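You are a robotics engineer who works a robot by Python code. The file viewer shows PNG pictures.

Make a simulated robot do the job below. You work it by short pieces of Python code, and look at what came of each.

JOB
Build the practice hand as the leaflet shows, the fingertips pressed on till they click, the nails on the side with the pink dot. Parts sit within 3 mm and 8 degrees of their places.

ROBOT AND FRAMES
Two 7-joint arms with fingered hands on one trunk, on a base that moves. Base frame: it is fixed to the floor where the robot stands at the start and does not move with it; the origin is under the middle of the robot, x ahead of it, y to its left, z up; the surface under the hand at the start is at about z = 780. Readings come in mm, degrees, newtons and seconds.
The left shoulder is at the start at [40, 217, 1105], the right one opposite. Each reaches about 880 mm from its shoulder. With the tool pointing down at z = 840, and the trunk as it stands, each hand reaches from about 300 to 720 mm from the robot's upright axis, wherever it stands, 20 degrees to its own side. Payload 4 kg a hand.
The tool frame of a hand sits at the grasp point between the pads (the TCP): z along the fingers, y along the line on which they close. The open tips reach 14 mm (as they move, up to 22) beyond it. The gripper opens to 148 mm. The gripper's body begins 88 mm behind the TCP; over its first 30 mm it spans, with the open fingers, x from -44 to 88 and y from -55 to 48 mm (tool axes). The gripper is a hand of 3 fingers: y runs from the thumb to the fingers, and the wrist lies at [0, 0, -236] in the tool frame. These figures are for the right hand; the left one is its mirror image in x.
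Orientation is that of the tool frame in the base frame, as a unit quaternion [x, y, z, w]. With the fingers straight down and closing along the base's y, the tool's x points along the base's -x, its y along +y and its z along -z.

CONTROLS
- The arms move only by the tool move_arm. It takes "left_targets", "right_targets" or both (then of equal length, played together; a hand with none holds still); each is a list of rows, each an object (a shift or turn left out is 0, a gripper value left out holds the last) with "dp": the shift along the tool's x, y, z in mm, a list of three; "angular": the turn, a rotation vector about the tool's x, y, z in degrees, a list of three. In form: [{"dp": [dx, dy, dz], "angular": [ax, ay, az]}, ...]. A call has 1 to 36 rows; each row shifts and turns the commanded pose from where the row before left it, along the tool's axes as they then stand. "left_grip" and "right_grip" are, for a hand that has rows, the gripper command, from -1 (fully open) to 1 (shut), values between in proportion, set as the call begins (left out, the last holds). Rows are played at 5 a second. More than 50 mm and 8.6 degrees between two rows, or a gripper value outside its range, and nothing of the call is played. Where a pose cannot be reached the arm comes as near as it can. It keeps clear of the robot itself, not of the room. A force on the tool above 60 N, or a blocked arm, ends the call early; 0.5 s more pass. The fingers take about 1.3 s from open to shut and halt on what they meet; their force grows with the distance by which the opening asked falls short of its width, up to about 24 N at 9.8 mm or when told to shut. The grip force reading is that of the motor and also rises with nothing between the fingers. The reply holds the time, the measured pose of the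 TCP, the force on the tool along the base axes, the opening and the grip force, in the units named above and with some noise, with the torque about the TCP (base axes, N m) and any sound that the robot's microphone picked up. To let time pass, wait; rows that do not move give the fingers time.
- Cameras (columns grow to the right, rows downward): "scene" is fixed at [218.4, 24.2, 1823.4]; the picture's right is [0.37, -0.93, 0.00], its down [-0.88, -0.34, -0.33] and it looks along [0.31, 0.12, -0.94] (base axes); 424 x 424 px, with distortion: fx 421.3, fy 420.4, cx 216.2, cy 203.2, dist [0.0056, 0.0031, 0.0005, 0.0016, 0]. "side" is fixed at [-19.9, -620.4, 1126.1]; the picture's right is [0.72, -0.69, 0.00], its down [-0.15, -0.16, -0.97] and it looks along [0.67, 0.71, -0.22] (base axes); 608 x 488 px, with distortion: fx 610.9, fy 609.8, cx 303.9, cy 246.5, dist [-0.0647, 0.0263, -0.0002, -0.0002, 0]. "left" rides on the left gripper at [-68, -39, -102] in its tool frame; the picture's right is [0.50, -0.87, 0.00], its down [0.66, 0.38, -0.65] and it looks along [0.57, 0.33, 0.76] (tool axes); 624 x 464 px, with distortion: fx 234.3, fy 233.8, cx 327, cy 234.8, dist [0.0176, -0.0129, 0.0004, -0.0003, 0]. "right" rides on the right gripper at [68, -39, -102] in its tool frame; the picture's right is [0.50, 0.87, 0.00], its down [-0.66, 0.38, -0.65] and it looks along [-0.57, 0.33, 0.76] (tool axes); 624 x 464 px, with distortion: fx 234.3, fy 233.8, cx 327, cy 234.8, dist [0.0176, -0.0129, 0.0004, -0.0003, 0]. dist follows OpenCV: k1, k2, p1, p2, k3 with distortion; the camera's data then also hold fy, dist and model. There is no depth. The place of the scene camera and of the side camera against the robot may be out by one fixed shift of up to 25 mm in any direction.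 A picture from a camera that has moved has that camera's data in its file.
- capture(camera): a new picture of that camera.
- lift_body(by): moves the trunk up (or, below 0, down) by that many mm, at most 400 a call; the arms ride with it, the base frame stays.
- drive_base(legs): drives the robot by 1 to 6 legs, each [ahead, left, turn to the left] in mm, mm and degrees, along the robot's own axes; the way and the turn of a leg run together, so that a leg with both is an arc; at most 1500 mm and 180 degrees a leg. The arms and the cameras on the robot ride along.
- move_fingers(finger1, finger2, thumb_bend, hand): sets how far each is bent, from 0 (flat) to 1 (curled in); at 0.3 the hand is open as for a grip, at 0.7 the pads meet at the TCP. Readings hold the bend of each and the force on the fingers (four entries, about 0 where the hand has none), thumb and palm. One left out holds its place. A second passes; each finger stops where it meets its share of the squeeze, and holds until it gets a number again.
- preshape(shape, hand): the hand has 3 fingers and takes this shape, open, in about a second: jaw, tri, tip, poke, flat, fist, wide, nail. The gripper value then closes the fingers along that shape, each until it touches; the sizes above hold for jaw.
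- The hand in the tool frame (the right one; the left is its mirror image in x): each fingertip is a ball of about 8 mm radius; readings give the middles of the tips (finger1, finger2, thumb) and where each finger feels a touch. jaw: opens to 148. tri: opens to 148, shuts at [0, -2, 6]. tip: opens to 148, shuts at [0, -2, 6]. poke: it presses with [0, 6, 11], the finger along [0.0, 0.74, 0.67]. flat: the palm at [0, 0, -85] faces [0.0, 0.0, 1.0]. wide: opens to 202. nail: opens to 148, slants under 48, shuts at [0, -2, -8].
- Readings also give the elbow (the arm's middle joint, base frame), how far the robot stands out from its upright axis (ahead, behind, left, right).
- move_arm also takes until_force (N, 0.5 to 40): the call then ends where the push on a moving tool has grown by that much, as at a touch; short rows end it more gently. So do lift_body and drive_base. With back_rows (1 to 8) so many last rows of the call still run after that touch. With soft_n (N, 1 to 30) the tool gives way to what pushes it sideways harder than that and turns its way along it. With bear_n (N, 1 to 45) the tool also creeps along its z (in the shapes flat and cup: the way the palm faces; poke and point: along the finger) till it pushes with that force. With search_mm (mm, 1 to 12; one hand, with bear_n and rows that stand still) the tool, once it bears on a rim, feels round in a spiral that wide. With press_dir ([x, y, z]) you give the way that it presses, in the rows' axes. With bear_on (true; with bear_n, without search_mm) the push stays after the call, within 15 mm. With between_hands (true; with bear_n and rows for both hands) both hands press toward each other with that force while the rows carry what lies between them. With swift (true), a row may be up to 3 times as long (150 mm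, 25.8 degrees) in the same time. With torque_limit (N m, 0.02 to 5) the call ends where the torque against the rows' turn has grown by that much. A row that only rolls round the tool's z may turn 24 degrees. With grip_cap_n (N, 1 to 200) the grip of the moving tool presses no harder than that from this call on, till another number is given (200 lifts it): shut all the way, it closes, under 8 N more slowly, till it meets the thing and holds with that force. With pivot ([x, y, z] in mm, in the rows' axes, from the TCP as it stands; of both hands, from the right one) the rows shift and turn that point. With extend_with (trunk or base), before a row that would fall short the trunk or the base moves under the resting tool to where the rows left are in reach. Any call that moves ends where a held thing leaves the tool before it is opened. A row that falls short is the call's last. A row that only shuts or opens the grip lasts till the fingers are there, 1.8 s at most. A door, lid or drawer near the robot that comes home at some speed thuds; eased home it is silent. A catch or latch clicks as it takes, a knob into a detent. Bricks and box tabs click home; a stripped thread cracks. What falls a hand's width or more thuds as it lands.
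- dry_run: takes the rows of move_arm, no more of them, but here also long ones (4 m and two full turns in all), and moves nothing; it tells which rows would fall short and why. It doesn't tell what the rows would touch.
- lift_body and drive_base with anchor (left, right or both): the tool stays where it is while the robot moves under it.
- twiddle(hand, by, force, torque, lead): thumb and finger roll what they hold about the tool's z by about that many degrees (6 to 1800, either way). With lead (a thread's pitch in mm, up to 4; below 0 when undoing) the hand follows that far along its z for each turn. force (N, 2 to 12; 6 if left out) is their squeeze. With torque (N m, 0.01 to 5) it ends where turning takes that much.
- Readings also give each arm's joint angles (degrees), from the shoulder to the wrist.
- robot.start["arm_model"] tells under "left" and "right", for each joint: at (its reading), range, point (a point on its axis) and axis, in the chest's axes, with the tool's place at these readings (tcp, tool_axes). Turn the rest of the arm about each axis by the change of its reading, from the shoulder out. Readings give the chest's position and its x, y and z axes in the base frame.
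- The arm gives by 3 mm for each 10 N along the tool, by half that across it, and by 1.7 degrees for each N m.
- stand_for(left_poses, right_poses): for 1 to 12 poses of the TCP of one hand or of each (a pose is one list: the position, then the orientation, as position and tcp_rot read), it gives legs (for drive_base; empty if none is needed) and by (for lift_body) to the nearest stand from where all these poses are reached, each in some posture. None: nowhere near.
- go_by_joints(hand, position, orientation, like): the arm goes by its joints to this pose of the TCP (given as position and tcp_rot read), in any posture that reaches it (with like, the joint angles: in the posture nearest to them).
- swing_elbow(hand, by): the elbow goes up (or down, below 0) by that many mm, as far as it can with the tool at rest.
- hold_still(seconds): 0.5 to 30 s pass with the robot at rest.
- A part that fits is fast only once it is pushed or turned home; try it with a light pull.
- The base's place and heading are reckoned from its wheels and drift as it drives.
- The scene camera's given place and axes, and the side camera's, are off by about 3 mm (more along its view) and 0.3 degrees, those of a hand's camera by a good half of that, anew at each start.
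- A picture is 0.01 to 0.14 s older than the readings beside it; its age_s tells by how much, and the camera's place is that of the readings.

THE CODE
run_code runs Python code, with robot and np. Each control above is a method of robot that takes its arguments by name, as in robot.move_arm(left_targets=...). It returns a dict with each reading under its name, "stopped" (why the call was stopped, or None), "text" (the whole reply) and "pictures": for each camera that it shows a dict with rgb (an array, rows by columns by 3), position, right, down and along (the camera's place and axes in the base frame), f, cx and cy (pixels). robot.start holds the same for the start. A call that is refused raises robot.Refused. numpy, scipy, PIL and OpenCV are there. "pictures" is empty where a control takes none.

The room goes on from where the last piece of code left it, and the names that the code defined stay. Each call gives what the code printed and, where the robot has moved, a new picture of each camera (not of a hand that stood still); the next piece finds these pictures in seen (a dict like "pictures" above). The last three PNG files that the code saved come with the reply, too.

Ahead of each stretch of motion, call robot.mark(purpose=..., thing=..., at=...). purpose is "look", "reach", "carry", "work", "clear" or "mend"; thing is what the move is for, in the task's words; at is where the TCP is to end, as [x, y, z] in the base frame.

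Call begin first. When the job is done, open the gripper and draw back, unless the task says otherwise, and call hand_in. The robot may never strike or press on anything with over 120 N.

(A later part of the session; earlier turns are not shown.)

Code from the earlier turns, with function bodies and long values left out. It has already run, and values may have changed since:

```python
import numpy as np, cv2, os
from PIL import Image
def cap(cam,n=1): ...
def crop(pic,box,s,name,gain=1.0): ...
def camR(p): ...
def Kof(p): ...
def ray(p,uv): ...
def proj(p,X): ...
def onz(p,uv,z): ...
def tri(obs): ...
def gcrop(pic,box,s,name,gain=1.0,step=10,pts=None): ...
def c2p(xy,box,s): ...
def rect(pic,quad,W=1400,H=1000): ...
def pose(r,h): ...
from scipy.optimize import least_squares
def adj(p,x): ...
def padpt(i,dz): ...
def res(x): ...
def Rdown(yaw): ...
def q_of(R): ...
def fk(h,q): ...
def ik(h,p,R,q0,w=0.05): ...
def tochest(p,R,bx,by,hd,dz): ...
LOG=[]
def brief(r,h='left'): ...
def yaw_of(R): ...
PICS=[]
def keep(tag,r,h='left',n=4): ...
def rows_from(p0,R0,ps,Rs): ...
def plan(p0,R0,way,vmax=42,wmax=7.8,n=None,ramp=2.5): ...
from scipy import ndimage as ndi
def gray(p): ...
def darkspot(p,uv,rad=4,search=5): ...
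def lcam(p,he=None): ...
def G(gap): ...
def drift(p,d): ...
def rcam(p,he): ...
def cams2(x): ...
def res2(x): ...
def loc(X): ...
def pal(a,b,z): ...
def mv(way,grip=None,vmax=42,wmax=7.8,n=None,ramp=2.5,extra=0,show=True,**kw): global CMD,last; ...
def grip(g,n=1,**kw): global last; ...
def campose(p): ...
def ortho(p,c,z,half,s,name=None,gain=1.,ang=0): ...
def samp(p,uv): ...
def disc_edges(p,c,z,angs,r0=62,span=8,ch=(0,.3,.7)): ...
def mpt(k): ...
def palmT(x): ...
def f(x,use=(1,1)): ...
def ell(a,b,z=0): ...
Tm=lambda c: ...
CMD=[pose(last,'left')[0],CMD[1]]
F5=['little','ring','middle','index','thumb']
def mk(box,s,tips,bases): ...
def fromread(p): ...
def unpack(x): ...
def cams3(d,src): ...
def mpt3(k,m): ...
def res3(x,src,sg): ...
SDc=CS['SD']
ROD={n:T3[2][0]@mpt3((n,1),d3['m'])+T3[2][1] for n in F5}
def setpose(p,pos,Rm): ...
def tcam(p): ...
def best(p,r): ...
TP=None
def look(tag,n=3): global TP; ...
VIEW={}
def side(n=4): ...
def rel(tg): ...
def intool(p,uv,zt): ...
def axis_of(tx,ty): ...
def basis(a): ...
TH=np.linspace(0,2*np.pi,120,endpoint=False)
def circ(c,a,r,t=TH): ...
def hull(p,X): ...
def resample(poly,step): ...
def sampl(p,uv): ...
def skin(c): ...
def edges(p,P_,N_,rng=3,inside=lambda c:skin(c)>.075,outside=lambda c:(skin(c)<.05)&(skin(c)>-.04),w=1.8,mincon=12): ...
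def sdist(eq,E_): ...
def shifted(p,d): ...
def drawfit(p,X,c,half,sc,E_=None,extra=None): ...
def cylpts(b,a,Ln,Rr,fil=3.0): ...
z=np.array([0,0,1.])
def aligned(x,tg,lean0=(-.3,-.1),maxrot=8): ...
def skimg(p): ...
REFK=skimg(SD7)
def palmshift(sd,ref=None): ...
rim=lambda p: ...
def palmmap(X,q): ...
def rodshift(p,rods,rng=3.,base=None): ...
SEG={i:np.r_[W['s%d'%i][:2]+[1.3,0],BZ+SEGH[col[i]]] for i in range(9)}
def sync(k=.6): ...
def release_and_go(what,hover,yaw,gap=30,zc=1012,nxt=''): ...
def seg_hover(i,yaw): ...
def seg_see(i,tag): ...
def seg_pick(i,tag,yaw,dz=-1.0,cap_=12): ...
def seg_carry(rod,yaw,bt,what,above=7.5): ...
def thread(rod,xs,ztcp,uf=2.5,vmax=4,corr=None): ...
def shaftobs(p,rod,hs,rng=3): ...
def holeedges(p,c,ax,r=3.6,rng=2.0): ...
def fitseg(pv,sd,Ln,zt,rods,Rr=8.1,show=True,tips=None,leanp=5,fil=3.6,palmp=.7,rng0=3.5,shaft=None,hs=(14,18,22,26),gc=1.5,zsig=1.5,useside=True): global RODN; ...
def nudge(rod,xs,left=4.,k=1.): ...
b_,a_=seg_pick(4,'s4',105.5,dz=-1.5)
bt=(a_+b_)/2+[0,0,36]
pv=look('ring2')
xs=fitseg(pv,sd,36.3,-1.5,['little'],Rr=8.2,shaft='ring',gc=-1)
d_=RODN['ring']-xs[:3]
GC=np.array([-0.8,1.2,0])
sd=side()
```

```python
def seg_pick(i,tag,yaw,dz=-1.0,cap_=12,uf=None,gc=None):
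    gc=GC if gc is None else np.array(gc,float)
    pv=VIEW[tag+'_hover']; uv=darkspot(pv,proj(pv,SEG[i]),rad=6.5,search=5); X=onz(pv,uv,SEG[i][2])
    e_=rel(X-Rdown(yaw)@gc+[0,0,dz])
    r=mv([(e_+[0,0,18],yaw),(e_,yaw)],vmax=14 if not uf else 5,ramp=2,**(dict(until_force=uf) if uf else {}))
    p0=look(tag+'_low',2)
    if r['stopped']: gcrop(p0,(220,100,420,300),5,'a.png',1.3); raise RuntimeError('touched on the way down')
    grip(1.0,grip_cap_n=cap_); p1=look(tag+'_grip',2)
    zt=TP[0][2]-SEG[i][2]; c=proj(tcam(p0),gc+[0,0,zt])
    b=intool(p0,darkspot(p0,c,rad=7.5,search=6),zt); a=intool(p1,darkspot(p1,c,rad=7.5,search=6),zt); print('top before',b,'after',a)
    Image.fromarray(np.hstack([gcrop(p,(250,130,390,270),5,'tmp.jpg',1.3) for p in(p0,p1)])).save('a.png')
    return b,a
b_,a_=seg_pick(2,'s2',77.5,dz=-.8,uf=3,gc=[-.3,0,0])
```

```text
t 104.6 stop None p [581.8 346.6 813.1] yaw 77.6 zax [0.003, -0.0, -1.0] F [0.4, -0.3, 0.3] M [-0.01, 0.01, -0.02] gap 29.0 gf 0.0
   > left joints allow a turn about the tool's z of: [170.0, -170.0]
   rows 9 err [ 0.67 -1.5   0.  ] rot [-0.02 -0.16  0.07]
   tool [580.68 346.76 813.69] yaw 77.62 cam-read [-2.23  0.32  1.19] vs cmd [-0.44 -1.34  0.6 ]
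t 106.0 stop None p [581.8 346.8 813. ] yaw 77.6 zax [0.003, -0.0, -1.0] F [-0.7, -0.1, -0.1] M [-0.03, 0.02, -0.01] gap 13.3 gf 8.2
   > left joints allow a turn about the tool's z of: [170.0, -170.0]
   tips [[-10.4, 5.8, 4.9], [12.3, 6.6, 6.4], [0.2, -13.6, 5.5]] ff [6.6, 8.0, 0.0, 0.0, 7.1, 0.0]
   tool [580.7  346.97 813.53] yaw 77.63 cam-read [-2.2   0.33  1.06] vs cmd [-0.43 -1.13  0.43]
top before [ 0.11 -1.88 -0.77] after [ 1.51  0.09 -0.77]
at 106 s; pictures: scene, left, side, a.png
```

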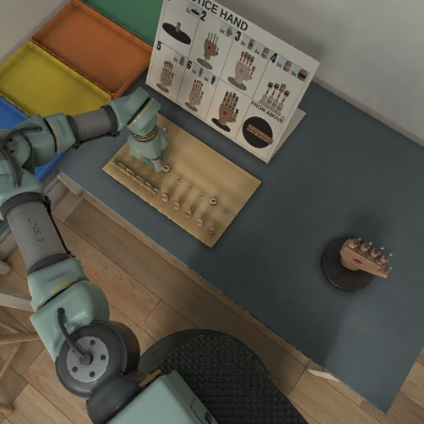

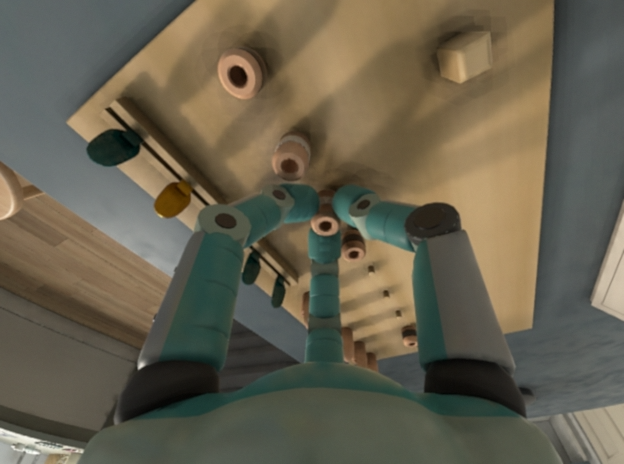

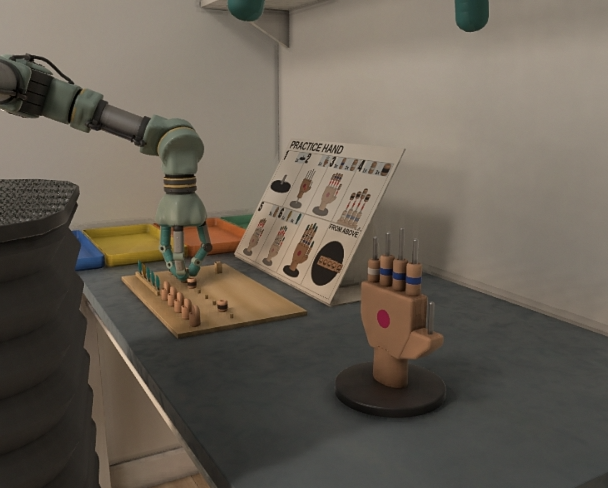

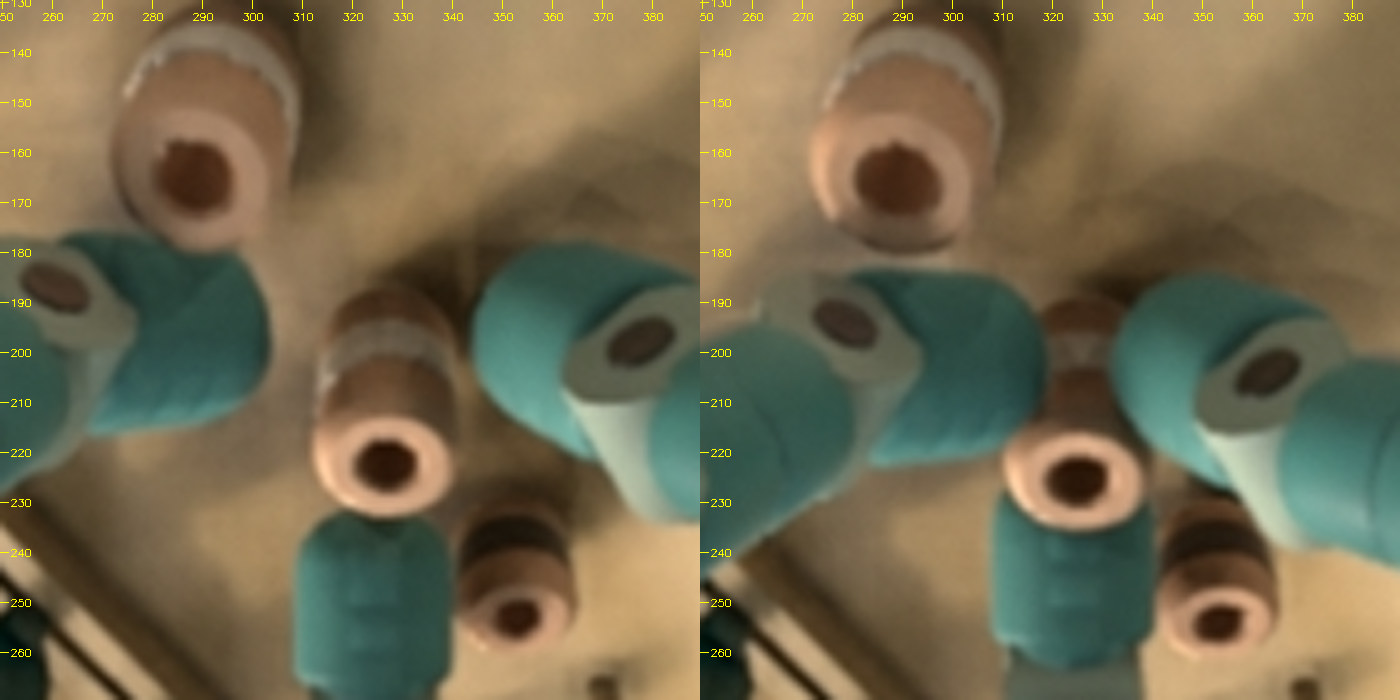

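```python
def yw(): return (yaw_of(CMD[1])+100)%360-100
def seg_carry(rod,yaw,bt,what,above=7.5,ztop=None):
    sync(); Rm=Rdown(yaw); h_=ROD[rod]+[0,0,above]-Rm@np.array(bt)
    robot.mark(purpose='carry',thing=what,at=h_.tolist())
    s_=CMD[0].copy(); y0=yw(); dr=h_-s_; dr[2]=0; dr/=np.linalg.norm(dr)
    zc=max(h_[2]+19,(ztop or ROD['middle'][2])+max(bt[2],17)+12)
    return mv([(s_+[0,0,26],y0),(s_+dr*60+[0,0,120],y0+(yaw-y0)*.25),(np.r_[(h_-dr*70)[:2],zc+6],y0+(yaw-y0)*.9),(np.r_[h_[:2],zc-3],yaw),(h_,yaw)],vmax=46,ramp=3)
def release_and_go(what,hover,yaw,gap=30,zc=1012,nxt='',gap2=None):
    robot.mark(purpose='clear',thing=what,at=[float(CMD[0][0]),float(CMD[0][1]),zc])
    if gap: grip(G(gap))
    robot.mark(purpose='reach',thing=nxt,at=[float(v) for v in hover])
    s_=CMD[0].copy(); y0=yw(); up=np.array([s_[0],s_[1],max(zc,s_[2]+12)]); hv=np.array(hover,float)
    dr=hv-up; dr[2]=0; dr/=np.linalg.norm(dr); far=max(85,-150-s_[1]+20)
    return mv([(up,y0),(up+dr*far+[0,0,10],y0+(yaw-y0)*.25),(hv-dr*45+[0,0,55],y0+(yaw-y0)*.92),(hv,yaw)],vmax=46,ramp=3,grip=None if gap2 is None else G(gap2))
bt=(a_+b_)/2+[0,0,27]
r=seg_carry('thumb',-8.4,bt,'white segment onto the thumb rod')
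pv=look('th1'); sd=side()
gcrop(pv,(240,110,440,280),5,'b.png',1.4,step=10,pts=proj(pv,np.array([ROD[n] for n in F5])))
gcrop(sd,(385,240,475,350),8,'c.png',1.4,step=10,pts=proj(sd,np.array([ROD[n] for n in F5])))
```

```text
t 111.5 stop None p [ 507.8 -261.8  941.3] yaw -8.4 zax [0.002, -0.0, -1.0] F [-0.8, 0.6, -0.9] M [0.0, 0.03, 0.01] gap 13.3 gf 12.3
   > left joints allow a turn about the tool's z of: [130.0, -230.0]
   rows 21 err [ 2.05 -1.21 -0.67] rot [-0.01 -0.11  0.02]
   tool [ 508.03 -260.77  941.21] yaw -8.38 cam-read [ 0.46  2.05 -0.18] vs cmd [ 2.29 -0.18 -0.76]
at 112 s; pictures: scene, left, side, b.png, c.png
```

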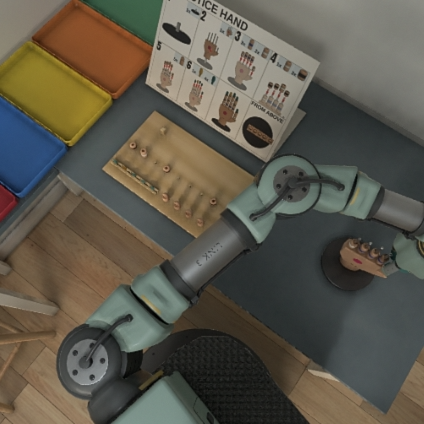

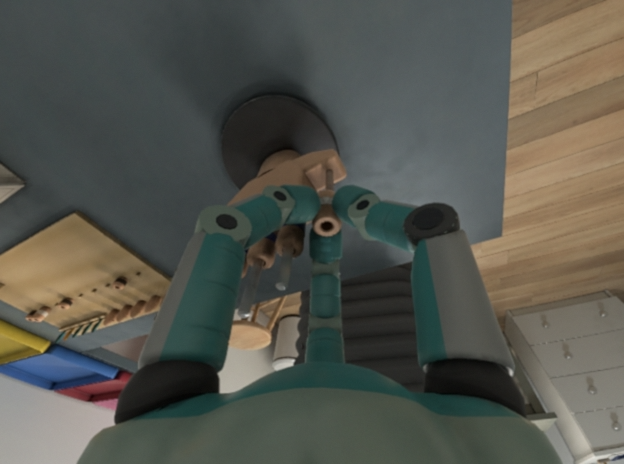

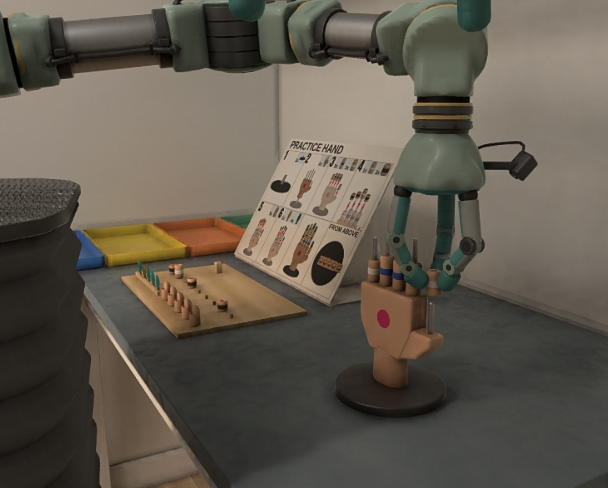

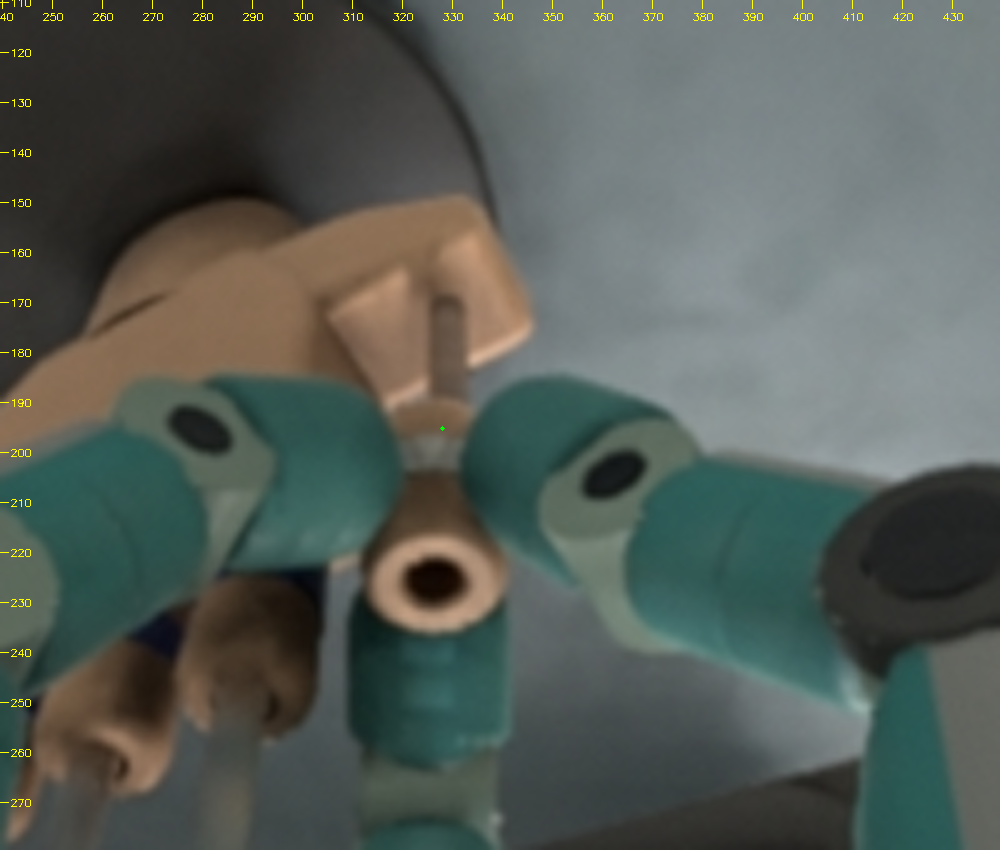

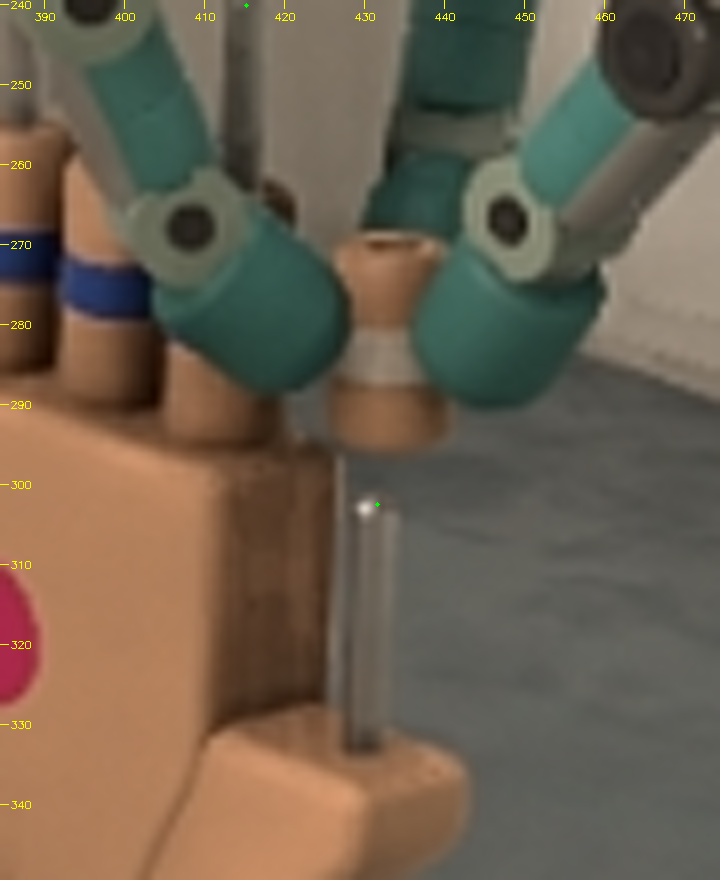

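```python
def palmshift2(sd):
    A=REFK; Bk=skimg(sd); vv,uu=np.mgrid[286:386,352:450]
    m=~((uu>420)&(vv<337))&~((uu>364)&(vv<300))&(ndi.gaussian_gradient_magnitude(A,1)[vv,uu]>.05); vv=vv[m].astype(float);uu=uu[m].astype(float); a=A[vv.astype(int),uu.astype(int)]
    du=lambda q,u,v:q[1]+(q[0]-q[1])*(380-v)/140+q[3]*(u-390)/40
    f=lambda q:np.r_[ndi.map_coordinates(Bk,[vv+q[2],uu+du(q,uu,vv)],order=1)-a,.05*q[3]]
    q=least_squares(f,[.3,.1,.1,.05],loss='soft_l1',f_scale=.1).x
    return {n:du(q,*proj(SDc,ROD[n])) for n in F5},q
import inspect
def fitseg(pv,sd,Ln,zt,rods,Rr=8.2,show=True,tips=None,leanp=5,fil=3.6,palmp=.7,rng0=3.5,shaft=None,hs=(14,18,22,26),gc=1.5,zsig=1.5,useside=True):
    a0,B=pv['tool']; top=a0+B@np.array([-.5,gc,zt])
    hole=darkspot(pv,proj(pv,top),rad=7.5,search=6)
    tips=tips or rodshift(pv,rods,2.7); ps,pq=palmshift2(sd); so=shaftobs(pv,shaft,hs) if shaft else []
    o,d=ray(pv,hole); top=o+d*(top[2]-o[2])/d[2]
    x=np.r_[top-[0,0,Ln],0,0,0,0,0,0.01,0.01,0,Ln,Rr,3.6]
    RP=lambda n,x,h=0:palmmap(ROD[n]-[0,0,h],x[8:11])
    def model(x):
        ax=axis_of(*x[3:5]); X=cylpts(x[:3],ax,x[11],x[12],fil)
        return ax,np.vstack([X,circ(x[:3]+ax*x[11],ax,x[12]-1.2)]),shifted(pv,x[5:8])
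    for it,rng in enumerate((rng0,2.2,1.5)):
        ax,X,pl=model(x); P_,N_=resample(hull(pl,X)[0],.7); tc=x[:3]+ax*x[11]; tv=proj(pl,tc)[1]; far=P_[:,1]>tv+3; near=P_[:,1]<tv-8
        EL=np.vstack([edges(pl,P_[near],N_[near],rng=rng,inside=lambda c:skin(c)>.07,outside=lambda c:(skin(c)<.055)&(skin(c)>-.04)),edges(pl,P_[far][::2],N_[far][::2],rng=rng,inside=lambda c:skin(c)>.06,outside=lambda c:skin(c)<.02)])
        EH=holeedges(pl,tc,ax)
        ES=edges(sd,*resample(hull(sd,X)[0],.8),rng=rng,w=1.5); ES=ES[ES[:,1]>proj(sd,x[:3]+[0,0,Ln-4])[1]]
        if not useside: ES=ES[:0]
        def f(x):
            ax,X,pl=model(x); r=[]
            if len(EL): r+=list(sdist(hull(pl,X)[1],EL)/.6)
            if len(ES): r+=list(sdist(hull(sd,X)[1],ES)/.5)
            r+=list(sdist(hull(pl,circ(x[:3]+ax*x[11],ax,x[13]))[1],EH)/.8)
            for n,uv in tips.items(): r+=list((proj(pl,RP(n,x))-uv)/.35)
            for h,uv,nr in so: r+=[(proj(pl,RP(shaft,x,h))-uv)@nr/.3]
            r+=[(proj(sd,RP(n,x))[0]-proj(sd,ROD[n])[0]-(ps[n]-.2))/.3 for n in('little','index','thumb')]+list(x[8:11]/palmp)
            r+=list(x[5:8]/.8)+[(x[2]+x[11]-x[7]-(a0[2]-zt))/zsig]+list(x[3:5]/leanp)+[(x[11]-Ln)/.3,(x[12]-Rr)/.2,(x[13]-3.6)/.3]
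            return np.array(r)
        s=least_squares(f,x,loss='soft_l1',x_scale='jac',max_nfev=30); x=s.x
    ax,X,pl=model(x)
    global RODN; RODN={n:RP(n,x) for n in F5}
    print('bottom',x[:3],'lean',x[3:5],'cam shift',x[5:8],'palm',x[8:11],'L,R,r',x[11:],'n',len(EL),len(EH),len(ES),'cost %.1f'%s.cost,'top in tool',(x[:3]+ax*x[11]-a0-x[5:8])@B)
    print('tip res',{n:np.round(proj(pl,RODN[n])-uv,1).tolist() for n,uv in tips.items()},'shaft res',[round(float((proj(pl,RP(shaft,x,h))-uv)@nr),1) for h,uv,nr in so],'side shift',np.array(list(ps.values())))
    if show:
        ex=lambda p:np.vstack([proj(p,circ(RODN[n],z,3.0,TH[::10])) for n in F5]+[proj(p,circ(x[:3]+ax*x[11],ax,x[13],TH[::10]))]+([[uv for h,uv,nr in so]] if so and p is pl else []))
        Image.fromarray(np.hstack([drawfit(pl,X,proj(pl,x[:3]),(40,45),8,np.vstack([EL,EH]),ex(pl)),drawfit(sd,X,proj(sd,x[:3]),(25,30),12,ES,ex(sd))])).save('a.png')
    return x
xs=fitseg(pv,sd,27,-1.5,[],shaft='thumb',gc=0,hs=(10,13,16,19,22)); print(RODN['thumb']-xs[:3])
```

```text
bottom [ 507.32 -260.85  916.89] lean [-1.36  0.41] cam shift [-0.37  1.36 -0.08] palm [-0.02  0.16 -0.29] L,R,r [27.27  8.3   3.59] n 20 40 31 cost 17.4 top in tool [ 0.79 -1.37 -3.02]
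tip res {} shaft res [-0.2, -0.0, 0.0, 0.0, 0.2] side shift [ 0.21  0.13  0.05 -0.04 -0.15]
[-2.83 -0.36 -8.58]
at 112 s; pictures: a.png
```

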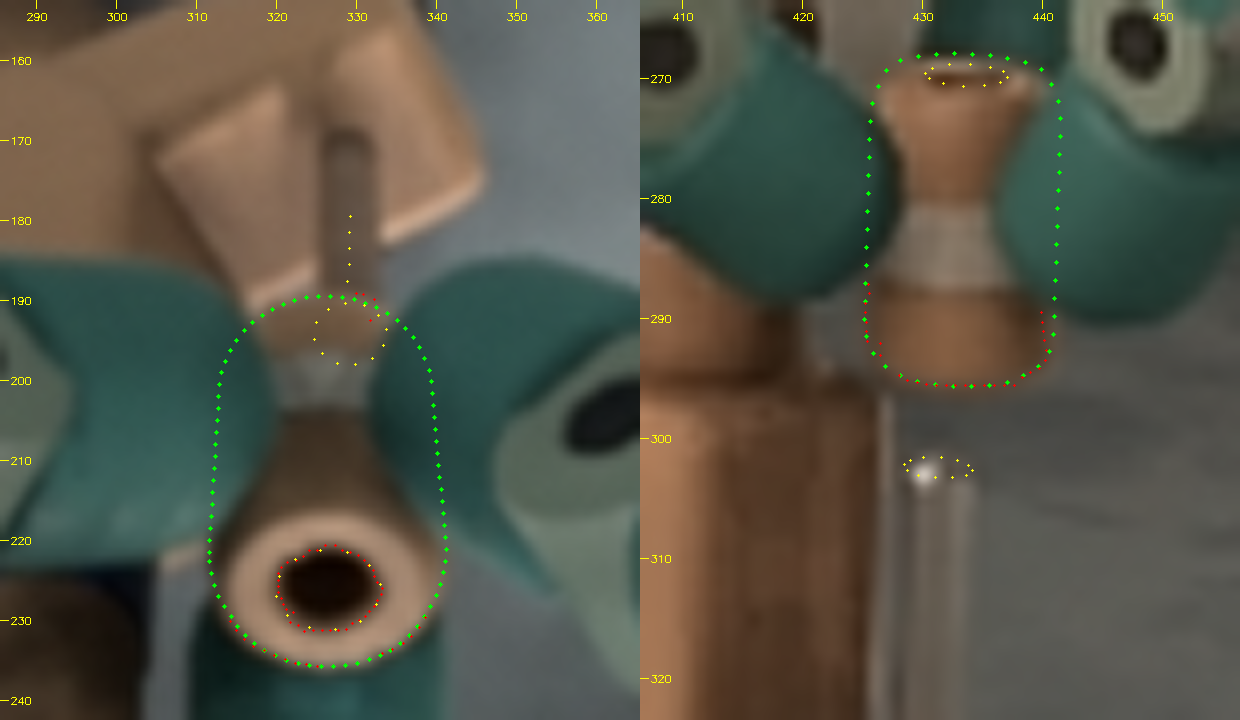

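```python
r=mv([(CMD[0]+[-2.7,0,-4.3],CMD[1])],vmax=3,ramp=1)
pv=look('th2'); sd=side(); xs=fitseg(pv,sd,27,-2,[],shaft='thumb',gc=0,hs=(10,13,16,19,22)); print(RODN['thumb']-xs[:3])
```

```text
t 112.5 stop None p [ 505.1 -260.2  937.1] yaw -8.3 zax [0.002, -0.0, -1.0] F [0.3, 0.8, 0.9] M [0.01, 0.0, -0.03] gap 13.3 gf 11.9
   > left joints allow a turn about the tool's z of: [130.0, -230.0]
   rows 3 err [ 2.05  0.39 -0.57] rot [-0.01 -0.11  0.14]
   tool [ 504.73 -259.97  937.21] yaw -8.31 cam-read [-0.74  0.46  0.23] vs cmd [ 1.69  0.62 -0.46]
bottom [ 504.24 -259.61  913.46] lean [-1.08 -0.38] cam shift [-0.29  1.61  0.03] palm [-0.13  0.02 -0.24] L,R,r [27.18  8.26  3.53] n 31 40 19 cost 17.8 top in tool [ 0.49 -1.52 -3.4 ]
tip res {} shaft res [0.1, 0.5, -0.6, -0.0, -0.0] side shift [ 0.22  0.15  0.09  0.02 -0.07]
[ 0.23 -1.69 -5.21]
at 112 s; pictures: scene, left, side, a.png
```

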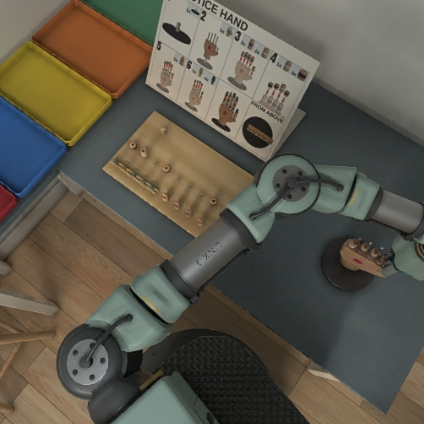

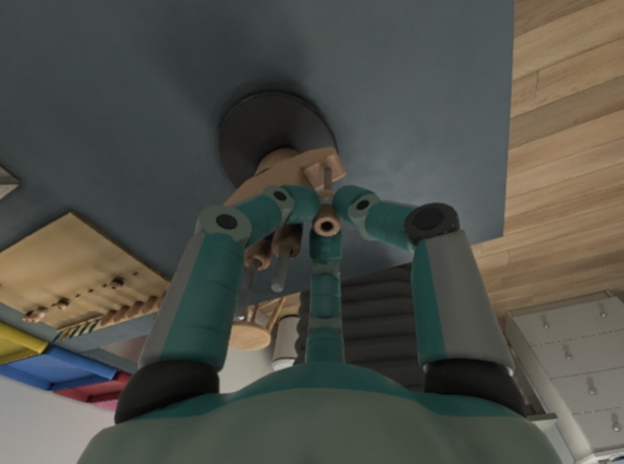

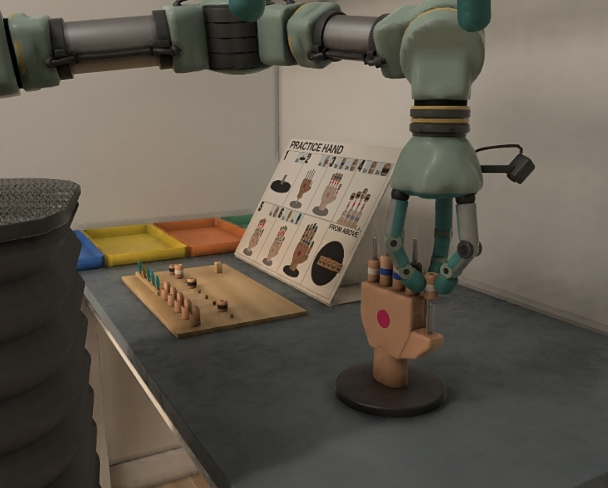

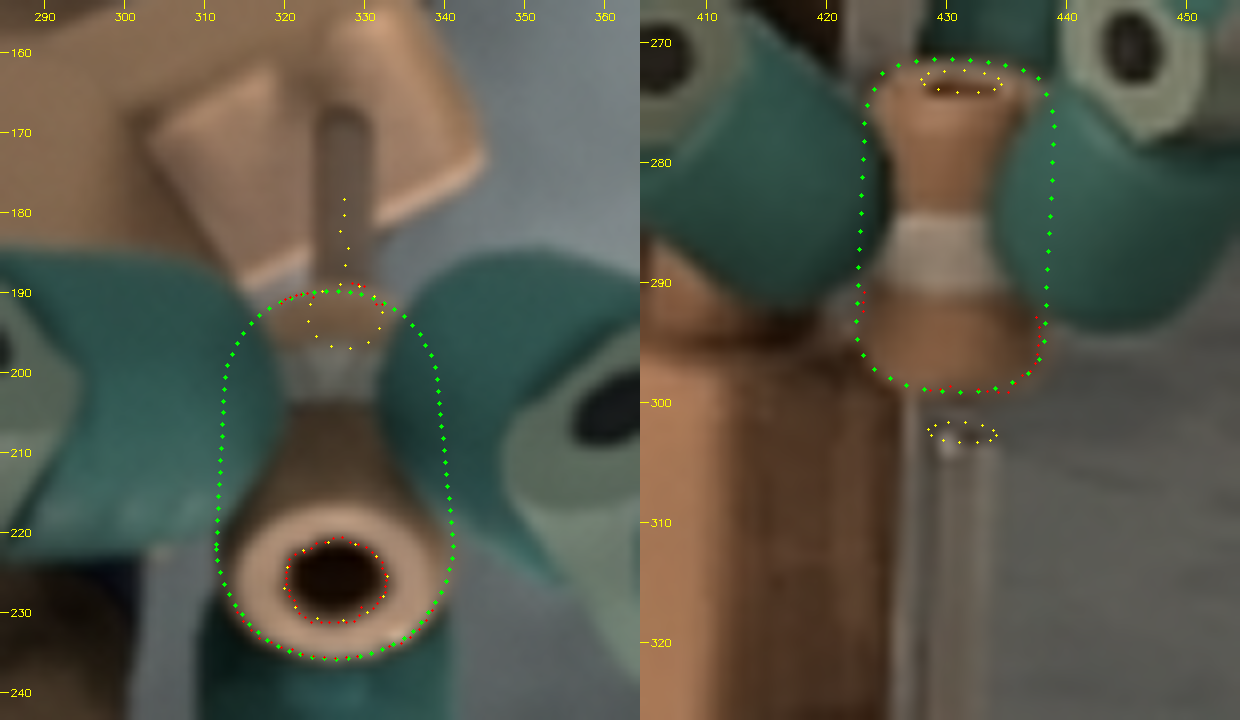

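```python
r=thread('thumb',xs,924.3,corr=[.15,-1.3],vmax=2.5)
```

```text
t 114.9 stop None p [ 502.8 -261.4  923.2] yaw -8.3 zax [0.002, -0.0, -1.0] F [-0.4, 0.5, 0.0] M [0.0, 0.0, 0.01] gap 13.3 gf 12.3
   > left joints allow a turn about the tool's z of: [130.0, -230.0]
   rows 9 err [-0.4   0.49 -1.53] rot [-0.01 -0.11  0.14]
   tool [ 502.05 -261.01  923.19] yaw -8.26 cam-read [-1.5   0.78 -0.02] vs cmd [-1.14  0.88 -1.54]
palm shift [ 1.83 -0.01 -0.11]
at 115 s; pictures: scene, left, side, a.png
```

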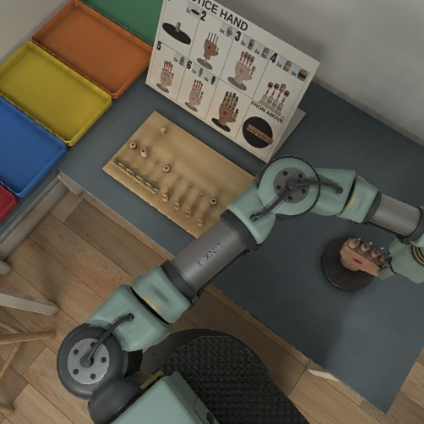

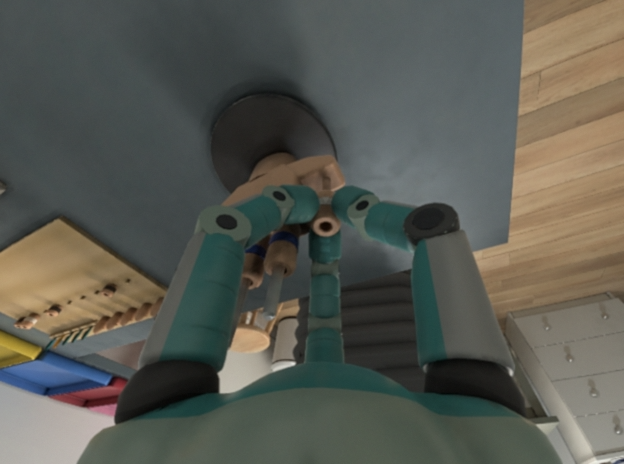

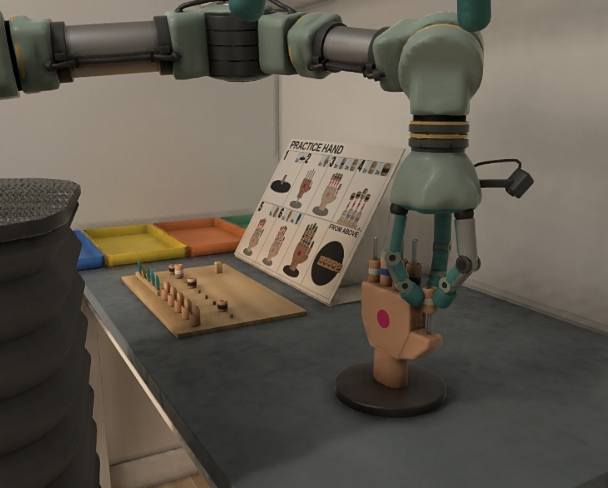

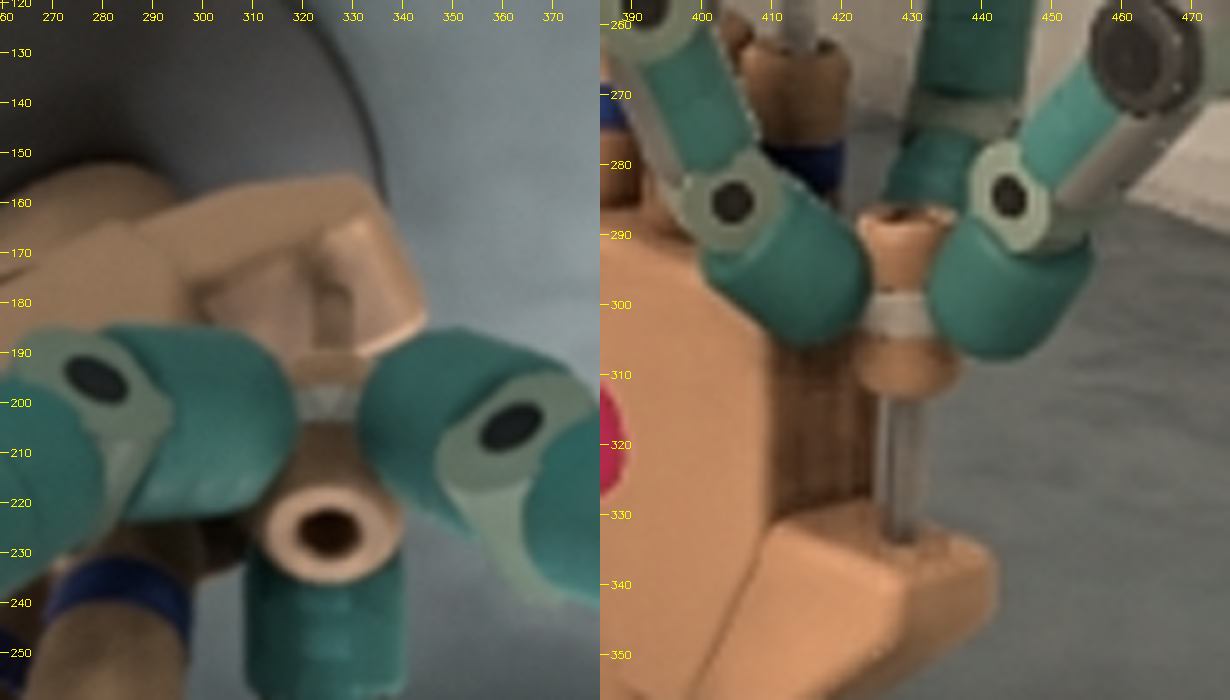

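```python
for tgt,r in LOG[5:]:
    p,R=pose(r,'left'); C=np.array(r['chest axes']).T; a,B,_=fk('left',r['left_joint angles']); q=np.array(r['chest position'])+np.array(r['chest axes']).T@a; q2=np.array(r['chest position'])+np.array(r['chest axes'])@a
    print(r['time'],'err',p-tgt,'fk-read',q2-p,'chest',r['chest position'],r['robot x, y, heading'],np.array(r['chest axes'])[2,:2].tolist(),r['left_joint angles'][:4])
```

```text
26.7 err [0.5 1.5 2. ] fk-read [-52.11 485.37   6.95] chest [4.4, -2.8, 1161.2] [0.1, 1.7, -27.1] [0.0036, -0.0031] [105.6, 16.3, -98.9, 81.4]
30.2 err [ 0.64 -1.55 -0.18] fk-read [-316.8   368.07    6.12] chest [4.4, -1.9, 1161.2] [0.1, 1.8, -27.1] [0.0036, -0.0013] [91.8, 66.5, -104.3, 117.0]
31.6 err [-0.16 -1.26 -0.29] fk-read [-317.85  367.95    5.41] chest [4.4, -1.9, 1161.2] [0.1, 1.8, -27.1] [0.0036, -0.0013] [85.6, 65.6, -104.8, 114.8]
33.1 err [ 0.26  0.   -0.52] fk-read [-317.86  367.95    5.45] chest [4.5, -1.9, 1161.1] [0.1, 1.8, -27.1] [0.0037, -0.0013] [85.6, 65.6, -104.8, 114.8]
37.2 err [-0.57  0.18  1.64] fk-read [-24.73 499.21   7.64] chest [3.2, -3.3, 1161.6] [0.1, 1.7, -27.1] [0.0037, -0.0031] [103.6, 10.5, -96.0, 73.0]
39.0 err [-0.18 -0.39 62.73] fk-read [-25.39 504.82   7.54] chest [3.5, -3.6, 1161.6] [0.1, 1.8, -27.1] [0.0038, -0.0033] [102.1, 10.2, -96.4, 69.8]
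40.4 err [ 1.02  0.22 -0.19] fk-read [-25.77 503.49   6.99] chest [3.2, -3.5, 1161.6] [0.1, 1.7, -27.1] [0.0036, -0.0032] [104.1, 7.3, -99.4, 68.1]
41.3 err [ 1.31  0.99 -0.49] fk-read [-25.04 502.76   7.51] chest [3.2, -3.5, 1161.6] [0.1, 1.8, -27.1] [0.0036, -0.0032] [103.9, 7.2, -99.3, 68.2]
43.5 err [ 1.91  0.84 -0.39] fk-read [-24.62 504.55   7.71] chest [3.2, -3.5, 1161.6] [0.1, 1.8, -27.1] [0.0036, -0.0032] [102.5, 7.2, -99.5, 68.2]
46.4 err [ 1.55 -0.13 -0.84] fk-read [-24.5  503.3    8.54] chest [3.3, -3.4, 1161.6] [0.1, 1.8, -27.1] [0.0037, -0.0032] [96.8, 10.0, -98.1, 73.6]
47.6 err [ 1.45  0.17 -0.84] fk-read [-24.75 502.47   8.46] chest [3.3, -3.5, 1161.6] [0.1, 1.7, -27.1] [0.0037, -0.0032] [96.8, 10.0, -98.1, 73.7]
52.2 err [-0.86  1.82  0.2 ] fk-read [-388.52  353.71    5.67] chest [3.5, -0.7, 1160.6] [0.1, 1.8, -27.1] [0.0035, -0.001] [93.2, 75.9, -107.2, 112.5]
53.7 err [-0.79  0.6  -0.94] fk-read [-386.26  356.81    4.1 ] chest [3.5, -0.7, 1160.6] [0.1, 1.8, -27.1] [0.0035, -0.001] [87.8, 74.1, -107.6, 110.2]
55.1 err [-0.59  0.5  -1.04] fk-read [-386.36  356.91    4.24] chest [3.6, -0.7, 1160.6] [0.1, 1.8, -27.1] [0.0036, -0.001] [87.8, 74.1, -107.6, 110.2]
59.3 err [-0.03  0.49 -0.73] fk-read [-46.72 494.98   7.26] chest [2.9, -2.5, 1159.5] [0.1, 1.7, -27.1] [0.0037, -0.003] [101.4, 14.6, -90.7, 77.2]
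62.2 err [ 2.66  2.18 -0.61] fk-read [-48.42 495.57   7.05] chest [2.9, -2.6, 1159.5] [0.1, 1.7, -27.1] [0.0037, -0.0031] [98.4, 15.1, -91.0, 78.3]
63.5 err [ 1.83  1.37 -0.41] fk-read [-48.58 495.61   7.84] chest [2.9, -2.6, 1159.5] [0.1, 1.8, -27.1] [0.0037, -0.003] [98.5, 15.1, -91.0, 78.3]
67.9 err [ 0.9 -0.9 -0.2] fk-read [-421.4   349.66    6.31] chest [3.9, -1.6, 1163.6] [0.1, 1.8, -27.1] [0.0035, -0.0009] [92.8, 78.9, -108.5, 108.1]
69.3 err [ 0.92 -0.12 -0.48] fk-read [-421.15  347.15    6.34] chest [3.9, -1.6, 1163.6] [0.1, 1.8, -27.1] [0.0035, -0.0009] [87.8, 77.8, -109.1, 106.9]
70.5 err [ 1.02 -0.42 -0.38] fk-read [-421.21  346.77    6.28] chest [3.9, -1.6, 1163.6] [0.1, 1.7, -27.1] [0.0035, -0.0009] [87.8, 77.8, -109.1, 107.0]
74.7 err [-0.3   0.16  1.34] fk-read [-81.06 482.59   6.99] chest [5.4, -2.7, 1161.6] [0.1, 1.7, -27.1] [0.0038, -0.0027] [99.0, 21.8, -90.7, 85.9]
75.9 err [-0.55  0.33  0.09] fk-read [-79.83 484.71   9.16] chest [5.4, -2.7, 1161.6] [0.1, 1.8, -27.1] [0.0038, -0.0027] [98.6, 21.7, -90.8, 85.5]
79.4 err [-0.32 -1.04  0.46] fk-read [-77.63 485.77   8.09] chest [5.3, -2.7, 1161.6] [0.1, 1.8, -27.1] [0.0037, -0.0027] [92.5, 21.8, -91.5, 86.5]
80.5 err [-0.39  0.4  -1.45] fk-read [-77.64 484.87   9.12] chest [5.3, -2.8, 1161.6] [0.1, 1.7, -27.1] [0.0037, -0.0028] [92.4, 21.8, -91.5, 86.5]
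84.3 err [ 1.56  2.94 -3.1 ] fk-read [-457.4   340.63    5.96] chest [3.7, -0.7, 1160.0] [0.1, 1.8, -27.1] [0.0034, -0.0007] [94.5, 82.8, -108.3, 104.5]
86.7 err [-0.39  0.89 -0.45] fk-read [-451.32  341.04    5.01] chest [3.6, -0.1, 1163.8] [0.1, 1.7, -27.1] [0.0035, -0.0008] [91.5, 80.9, -111.4, 103.7]
88.0 err [-0.69  2.99 -0.65] fk-read [-451.37  339.36    5.84] chest [3.7, -0.1, 1163.8] [0.1, 1.8, -27.1] [0.0035, -0.0007] [91.6, 81.0, -111.4, 103.7]
92.5 err [ 1.99 -0.81  1.51] fk-read [-63.51 491.64   6.85] chest [4.6, -3.2, 1159.0] [0.1, 1.7, -27.1] [0.0038, -0.0029] [100.7, 17.9, -89.7, 80.9]
93.8 err [ 0.99 -0.13 -0.97] fk-read [-61.06 489.17   7.44] chest [4.5, -3.3, 1159.0] [0.1, 1.8, -27.1] [0.0037, -0.003] [99.8, 17.7, -89.7, 81.3]
96.0 err [0.17 1.76 0.63] fk-read [-60.66 488.91   6.28] chest [4.5, -3.3, 1159.0] [0.1, 1.7, -27.1] [0.0037, -0.003] [97.0, 18.3, -89.9, 82.5]
97.3 err [-0.07  1.47  0.48] fk-read [-60.72 488.83   6.18] chest [4.5, -3.2, 1159.0] [0.1, 1.8, -27.1] [0.0037, -0.0029] [97.0, 18.3, -89.9, 82.5]
102.3 err [ 2.81 -2.35  0.5 ] fk-read [-519.14  327.15    5.65] chest [3.6, -0.8, 1161.3] [0.1, 1.8, -27.1] [0.0035, -0.0006] [98.8, 86.4, -113.9, 95.0]
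104.6 err [ 0.67 -1.5   0.  ] fk-read [-520.62  323.15    5.66] chest [3.6, -0.8, 1161.3] [0.1, 1.8, -27.1] [0.0034, -0.0005] [94.0, 85.5, -115.4, 93.5]
106.0 err [ 0.67 -1.3  -0.1 ] fk-read [-520.49  322.95    5.8 ] chest [3.7, -0.8, 1161.3] [0.1, 1.8, -27.1] [0.0035, -0.0005] [94.0, 85.5, -115.4, 93.5]
111.5 err [ 2.05 -1.21 -0.67] fk-read [  0.33 513.06   7.99] chest [4.3, -2.6, 1162.1] [0.1, 1.7, -27.1] [0.0037, -0.0032] [98.2, 5.8, -102.1, 67.8]
112.5 err [ 2.05  0.39 -0.57] fk-read [  0.05 509.63   8.37] chest [4.2, -2.7, 1162.1] [0.1, 1.8, -27.1] [0.0036, -0.0033] [97.9, 6.1, -102.1, 68.9]
114.9 err [-0.4   0.49 -1.53] fk-read [  2.13 507.98   7.37] chest [4.2, -2.7, 1162.1] [0.1, 1.8, -27.1] [0.0036, -0.0033] [96.4, 5.9, -102.3, 69.1]
at 115 s; pictures: none, as the robot has not moved
```

```python
camby={tuple(a):p for t,p,a,B in PICS}
for tgt,r in LOG[5:]:
    p,R=pose(r,'left'); a,B,_=fk('left',r['left_joint angles']); q=np.array(r['chest position'])+np.array(r['chest axes']).T@a
    c=camby.get(tuple(p)); cc=None if c is None else best(c,r)[2]+p-tgt
    print(r['time'],'read-cmd',p-tgt,'fk-cmd',q-tgt,'cam-cmd',cc)
```

```text
26.7 read-cmd [0.5 1.5 2. ] fk-cmd [-3.25  2.92  4.81] cam-cmd [-0.17  1.33  0.67]
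30.2 read-cmd [ 0.64 -1.55 -0.18] fk-cmd [-2.75 -0.86  3.26] cam-cmd [ 0.42 -1.79  0.4 ]
31.6 read-cmd [-0.16 -1.26 -0.29] fk-cmd [-2.74 -0.86  2.4 ] cam-cmd [-1.21 -2.91  0.79]
33.1 read-cmd [ 0.26  0.   -0.52] fk-cmd [-2.39  0.41  2.13] cam-cmd [-0.7  -1.7   0.69]
37.2 read-cmd [-0.57  0.18  1.64] fk-cmd [-6.67  1.09  4.76] cam-cmd [-2.36 -0.98  2.15]
39.0 read-cmd [-0.18 -0.39 62.73] fk-cmd [-4.28  1.26 65.56] cam-cmd [-2.47 -1.71 63.35]
40.4 read-cmd [ 1.02  0.22 -0.19] fk-cmd [-4.4   1.94  2.32] cam-cmd [-0.99  0.32  0.57]
41.3 read-cmd [ 1.31  0.99 -0.49] fk-cmd [-4.65  2.55  2.53] cam-cmd [-1.15  0.34  0.34]
43.5 read-cmd [ 1.91  0.84 -0.39] fk-cmd [-3.57  2.17  2.81] cam-cmd [ 0.11 -0.08 -0.28]
46.4 read-cmd [ 1.55 -0.13 -0.84] fk-cmd [-4.14  1.79  3.16] cam-cmd [-1.77 -0.03 -0.27]
47.6 read-cmd [ 1.45  0.17 -0.84] fk-cmd [-4.7   1.69  3.08] cam-cmd None
52.2 read-cmd [-0.86  1.82  0.2 ] fk-cmd [-4.98  2.44  3.24] cam-cmd [-2.73  1.02  2.32]
53.7 read-cmd [-0.79  0.6  -0.94] fk-cmd [-4.2   1.83  0.51] cam-cmd [-1.81  0.81 -0.9 ]
55.1 read-cmd [-0.59  0.5  -1.04] fk-cmd [-4.18  1.83  0.47] cam-cmd [-1.49  0.79 -0.99]
59.3 read-cmd [-0.03  0.49 -0.73] fk-cmd [-5.9   2.5   2.15] cam-cmd [-0.43 -0.36 -0.04]
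62.2 read-cmd [ 2.66  2.18 -0.61] fk-cmd [-3.7   3.51  2.07] cam-cmd [0.45 0.85 0.29]
63.5 read-cmd [ 1.83  1.37 -0.41] fk-cmd [-4.53  2.74  3.05] cam-cmd None
67.9 read-cmd [ 0.9 -0.9 -0.2] fk-cmd [-1.99  0.22  3.43] cam-cmd [-1.19 -0.05  1.64]
69.3 read-cmd [ 0.92 -0.12 -0.48] fk-cmd [-2.8   0.85  3.24] cam-cmd [-1.33 -0.63  0.88]
70.5 read-cmd [ 1.02 -0.42 -0.38] fk-cmd [-3.3   0.37  3.28] cam-cmd [-1.2  -0.97  1.11]
74.7 read-cmd [-0.3   0.16  1.34] fk-cmd [-3.94  2.28  4.18] cam-cmd [-1.77  0.17  0.37]
75.9 read-cmd [-0.55  0.33  0.09] fk-cmd [-3.06  2.25  5.08] cam-cmd [-0.16  0.08 -0.31]
79.4 read-cmd [-0.32 -1.04  0.46] fk-cmd [-2.27  1.14  4.48] cam-cmd [ 0.54 -1.75 -0.42]
80.5 read-cmd [-0.39  0.4  -1.45] fk-cmd [-2.54  1.77  3.55] cam-cmd None
84.3 read-cmd [ 1.56  2.94 -3.1 ] fk-cmd [-2.07  4.9   0.22] cam-cmd [-0.05  2.71 -1.81]
86.7 read-cmd [-0.39  0.89 -0.45] fk-cmd [-3.86  2.02  1.93] cam-cmd [-0.88 -0.58 -1.61]
88.0 read-cmd [-0.69  2.99 -0.65] fk-cmd [-3.72  2.6   2.42] cam-cmd [-0.93  1.21 -0.16]
92.5 read-cmd [ 1.99 -0.81  1.51] fk-cmd [-2.87  1.89  4.08] cam-cmd [ 1.41 -0.47  0.39]
93.8 read-cmd [ 0.99 -0.13 -0.97] fk-cmd [-4.    1.34  2.2 ] cam-cmd [ 0.65 -0.55 -0.05]
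96.0 read-cmd [0.17 1.76 0.63] fk-cmd [-2.79  2.16  2.64] cam-cmd [ 0.94 -0.1   0.19]
97.3 read-cmd [-0.07  1.47  0.48] fk-cmd [-3.06  1.75  2.44] cam-cmd None
102.3 read-cmd [ 2.81 -2.35  0.5 ] fk-cmd [-1.66 -1.94  3.44] cam-cmd [ 0.83 -2.34  0.3 ]
104.6 read-cmd [ 0.67 -1.5   0.  ] fk-cmd [-3.13 -0.88  2.95] cam-cmd [-1.56 -1.18  1.19]
106.0 read-cmd [ 0.67 -1.3  -0.1 ] fk-cmd [-3.06 -0.88  2.91] cam-cmd [-1.53 -0.96  0.97]
111.5 read-cmd [ 2.05 -1.21 -0.67] fk-cmd [-1.3   0.88  2.57] cam-cmd [ 2.52  0.84 -0.85]
112.5 read-cmd [ 2.05  0.39 -0.57] fk-cmd [-1.77  2.17  3.14] cam-cmd [ 1.32  0.85 -0.34]
114.9 read-cmd [-0.4   0.49 -1.53] fk-cmd [-4.45  2.1   1.12] cam-cmd [-1.89  1.27 -1.55]
at 115 s; pictures: none, as the robot has not moved
```

```python
GC=np.array([-0.3,0.8,0]); SEG[7][0]-=.5
sync()
r=release_and_go('white segment on the thumb rod',seg_hover(7,-44.5),-44.5,gap=28,nxt='black segment for the index finger')
X=seg_see(7,'s7_hover'); sd=side(); gcrop(sd,(350,210,460,350),6,'b.png',1.5,step=10); print(palmshift2(sd))
gcrop(VIEW['s7_hover'],(180,130,480,330),4,'c.png',1.2,step=20)
```

```text
t 116.1 stop None p [ 502.9 -261.2  923.1] yaw -8.3 zax [0.002, -0.0, -1.0] F [-0.4, -0.2, -0.2] M [0.01, 0.01, 0.0] gap 28.2 gf 0.0
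   > left joints allow a turn about the tool's z of: [130.0, -230.0]
   tips [[-18.9, 10.9, 6.0], [18.3, 11.1, 6.1], [-0.6, -20.6, 5.3]] ff [0.0, 0.0, 0.1, 0.0, 0.0, 0.1]
t 120.6 stop None p [536.2 163.5 835.7] yaw -44.4 zax [0.003, 0.001, -1.0] F [-0.3, -0.1, 0.2] M [0.01, 0.0, -0.03] gap 26.7 gf 0.1
   > left joints allow a turn about the tool's z of: [90.0, -270.0]
   rows 16 err [ 1.88  1.17 -1.6 ] rot [ 0.06 -0.15  0.09]
   tool [535.76 163.89 836.28] yaw -44.32 cam-read [-0.87  0.78  1.15] vs cmd [ 1.44  1.56 -1.02]
seg 7 seen [534.48 160.99 805.3 ] d [-0.62 -1.71  0.  ]
({'little': np.float64(0.7708410337638482), 'ring': np.float64(0.5450154903161984), 'middle': np.float64(0.30556702504759353), 'index': np.float64(0.027089916309766926), 'thumb': np.float64(-0.41415422864533125)}, array([ 0.49,  0.16,  0.07, -0.73]))
at 121 s; pictures: scene, left, side, a.png, b.png, c.png
```

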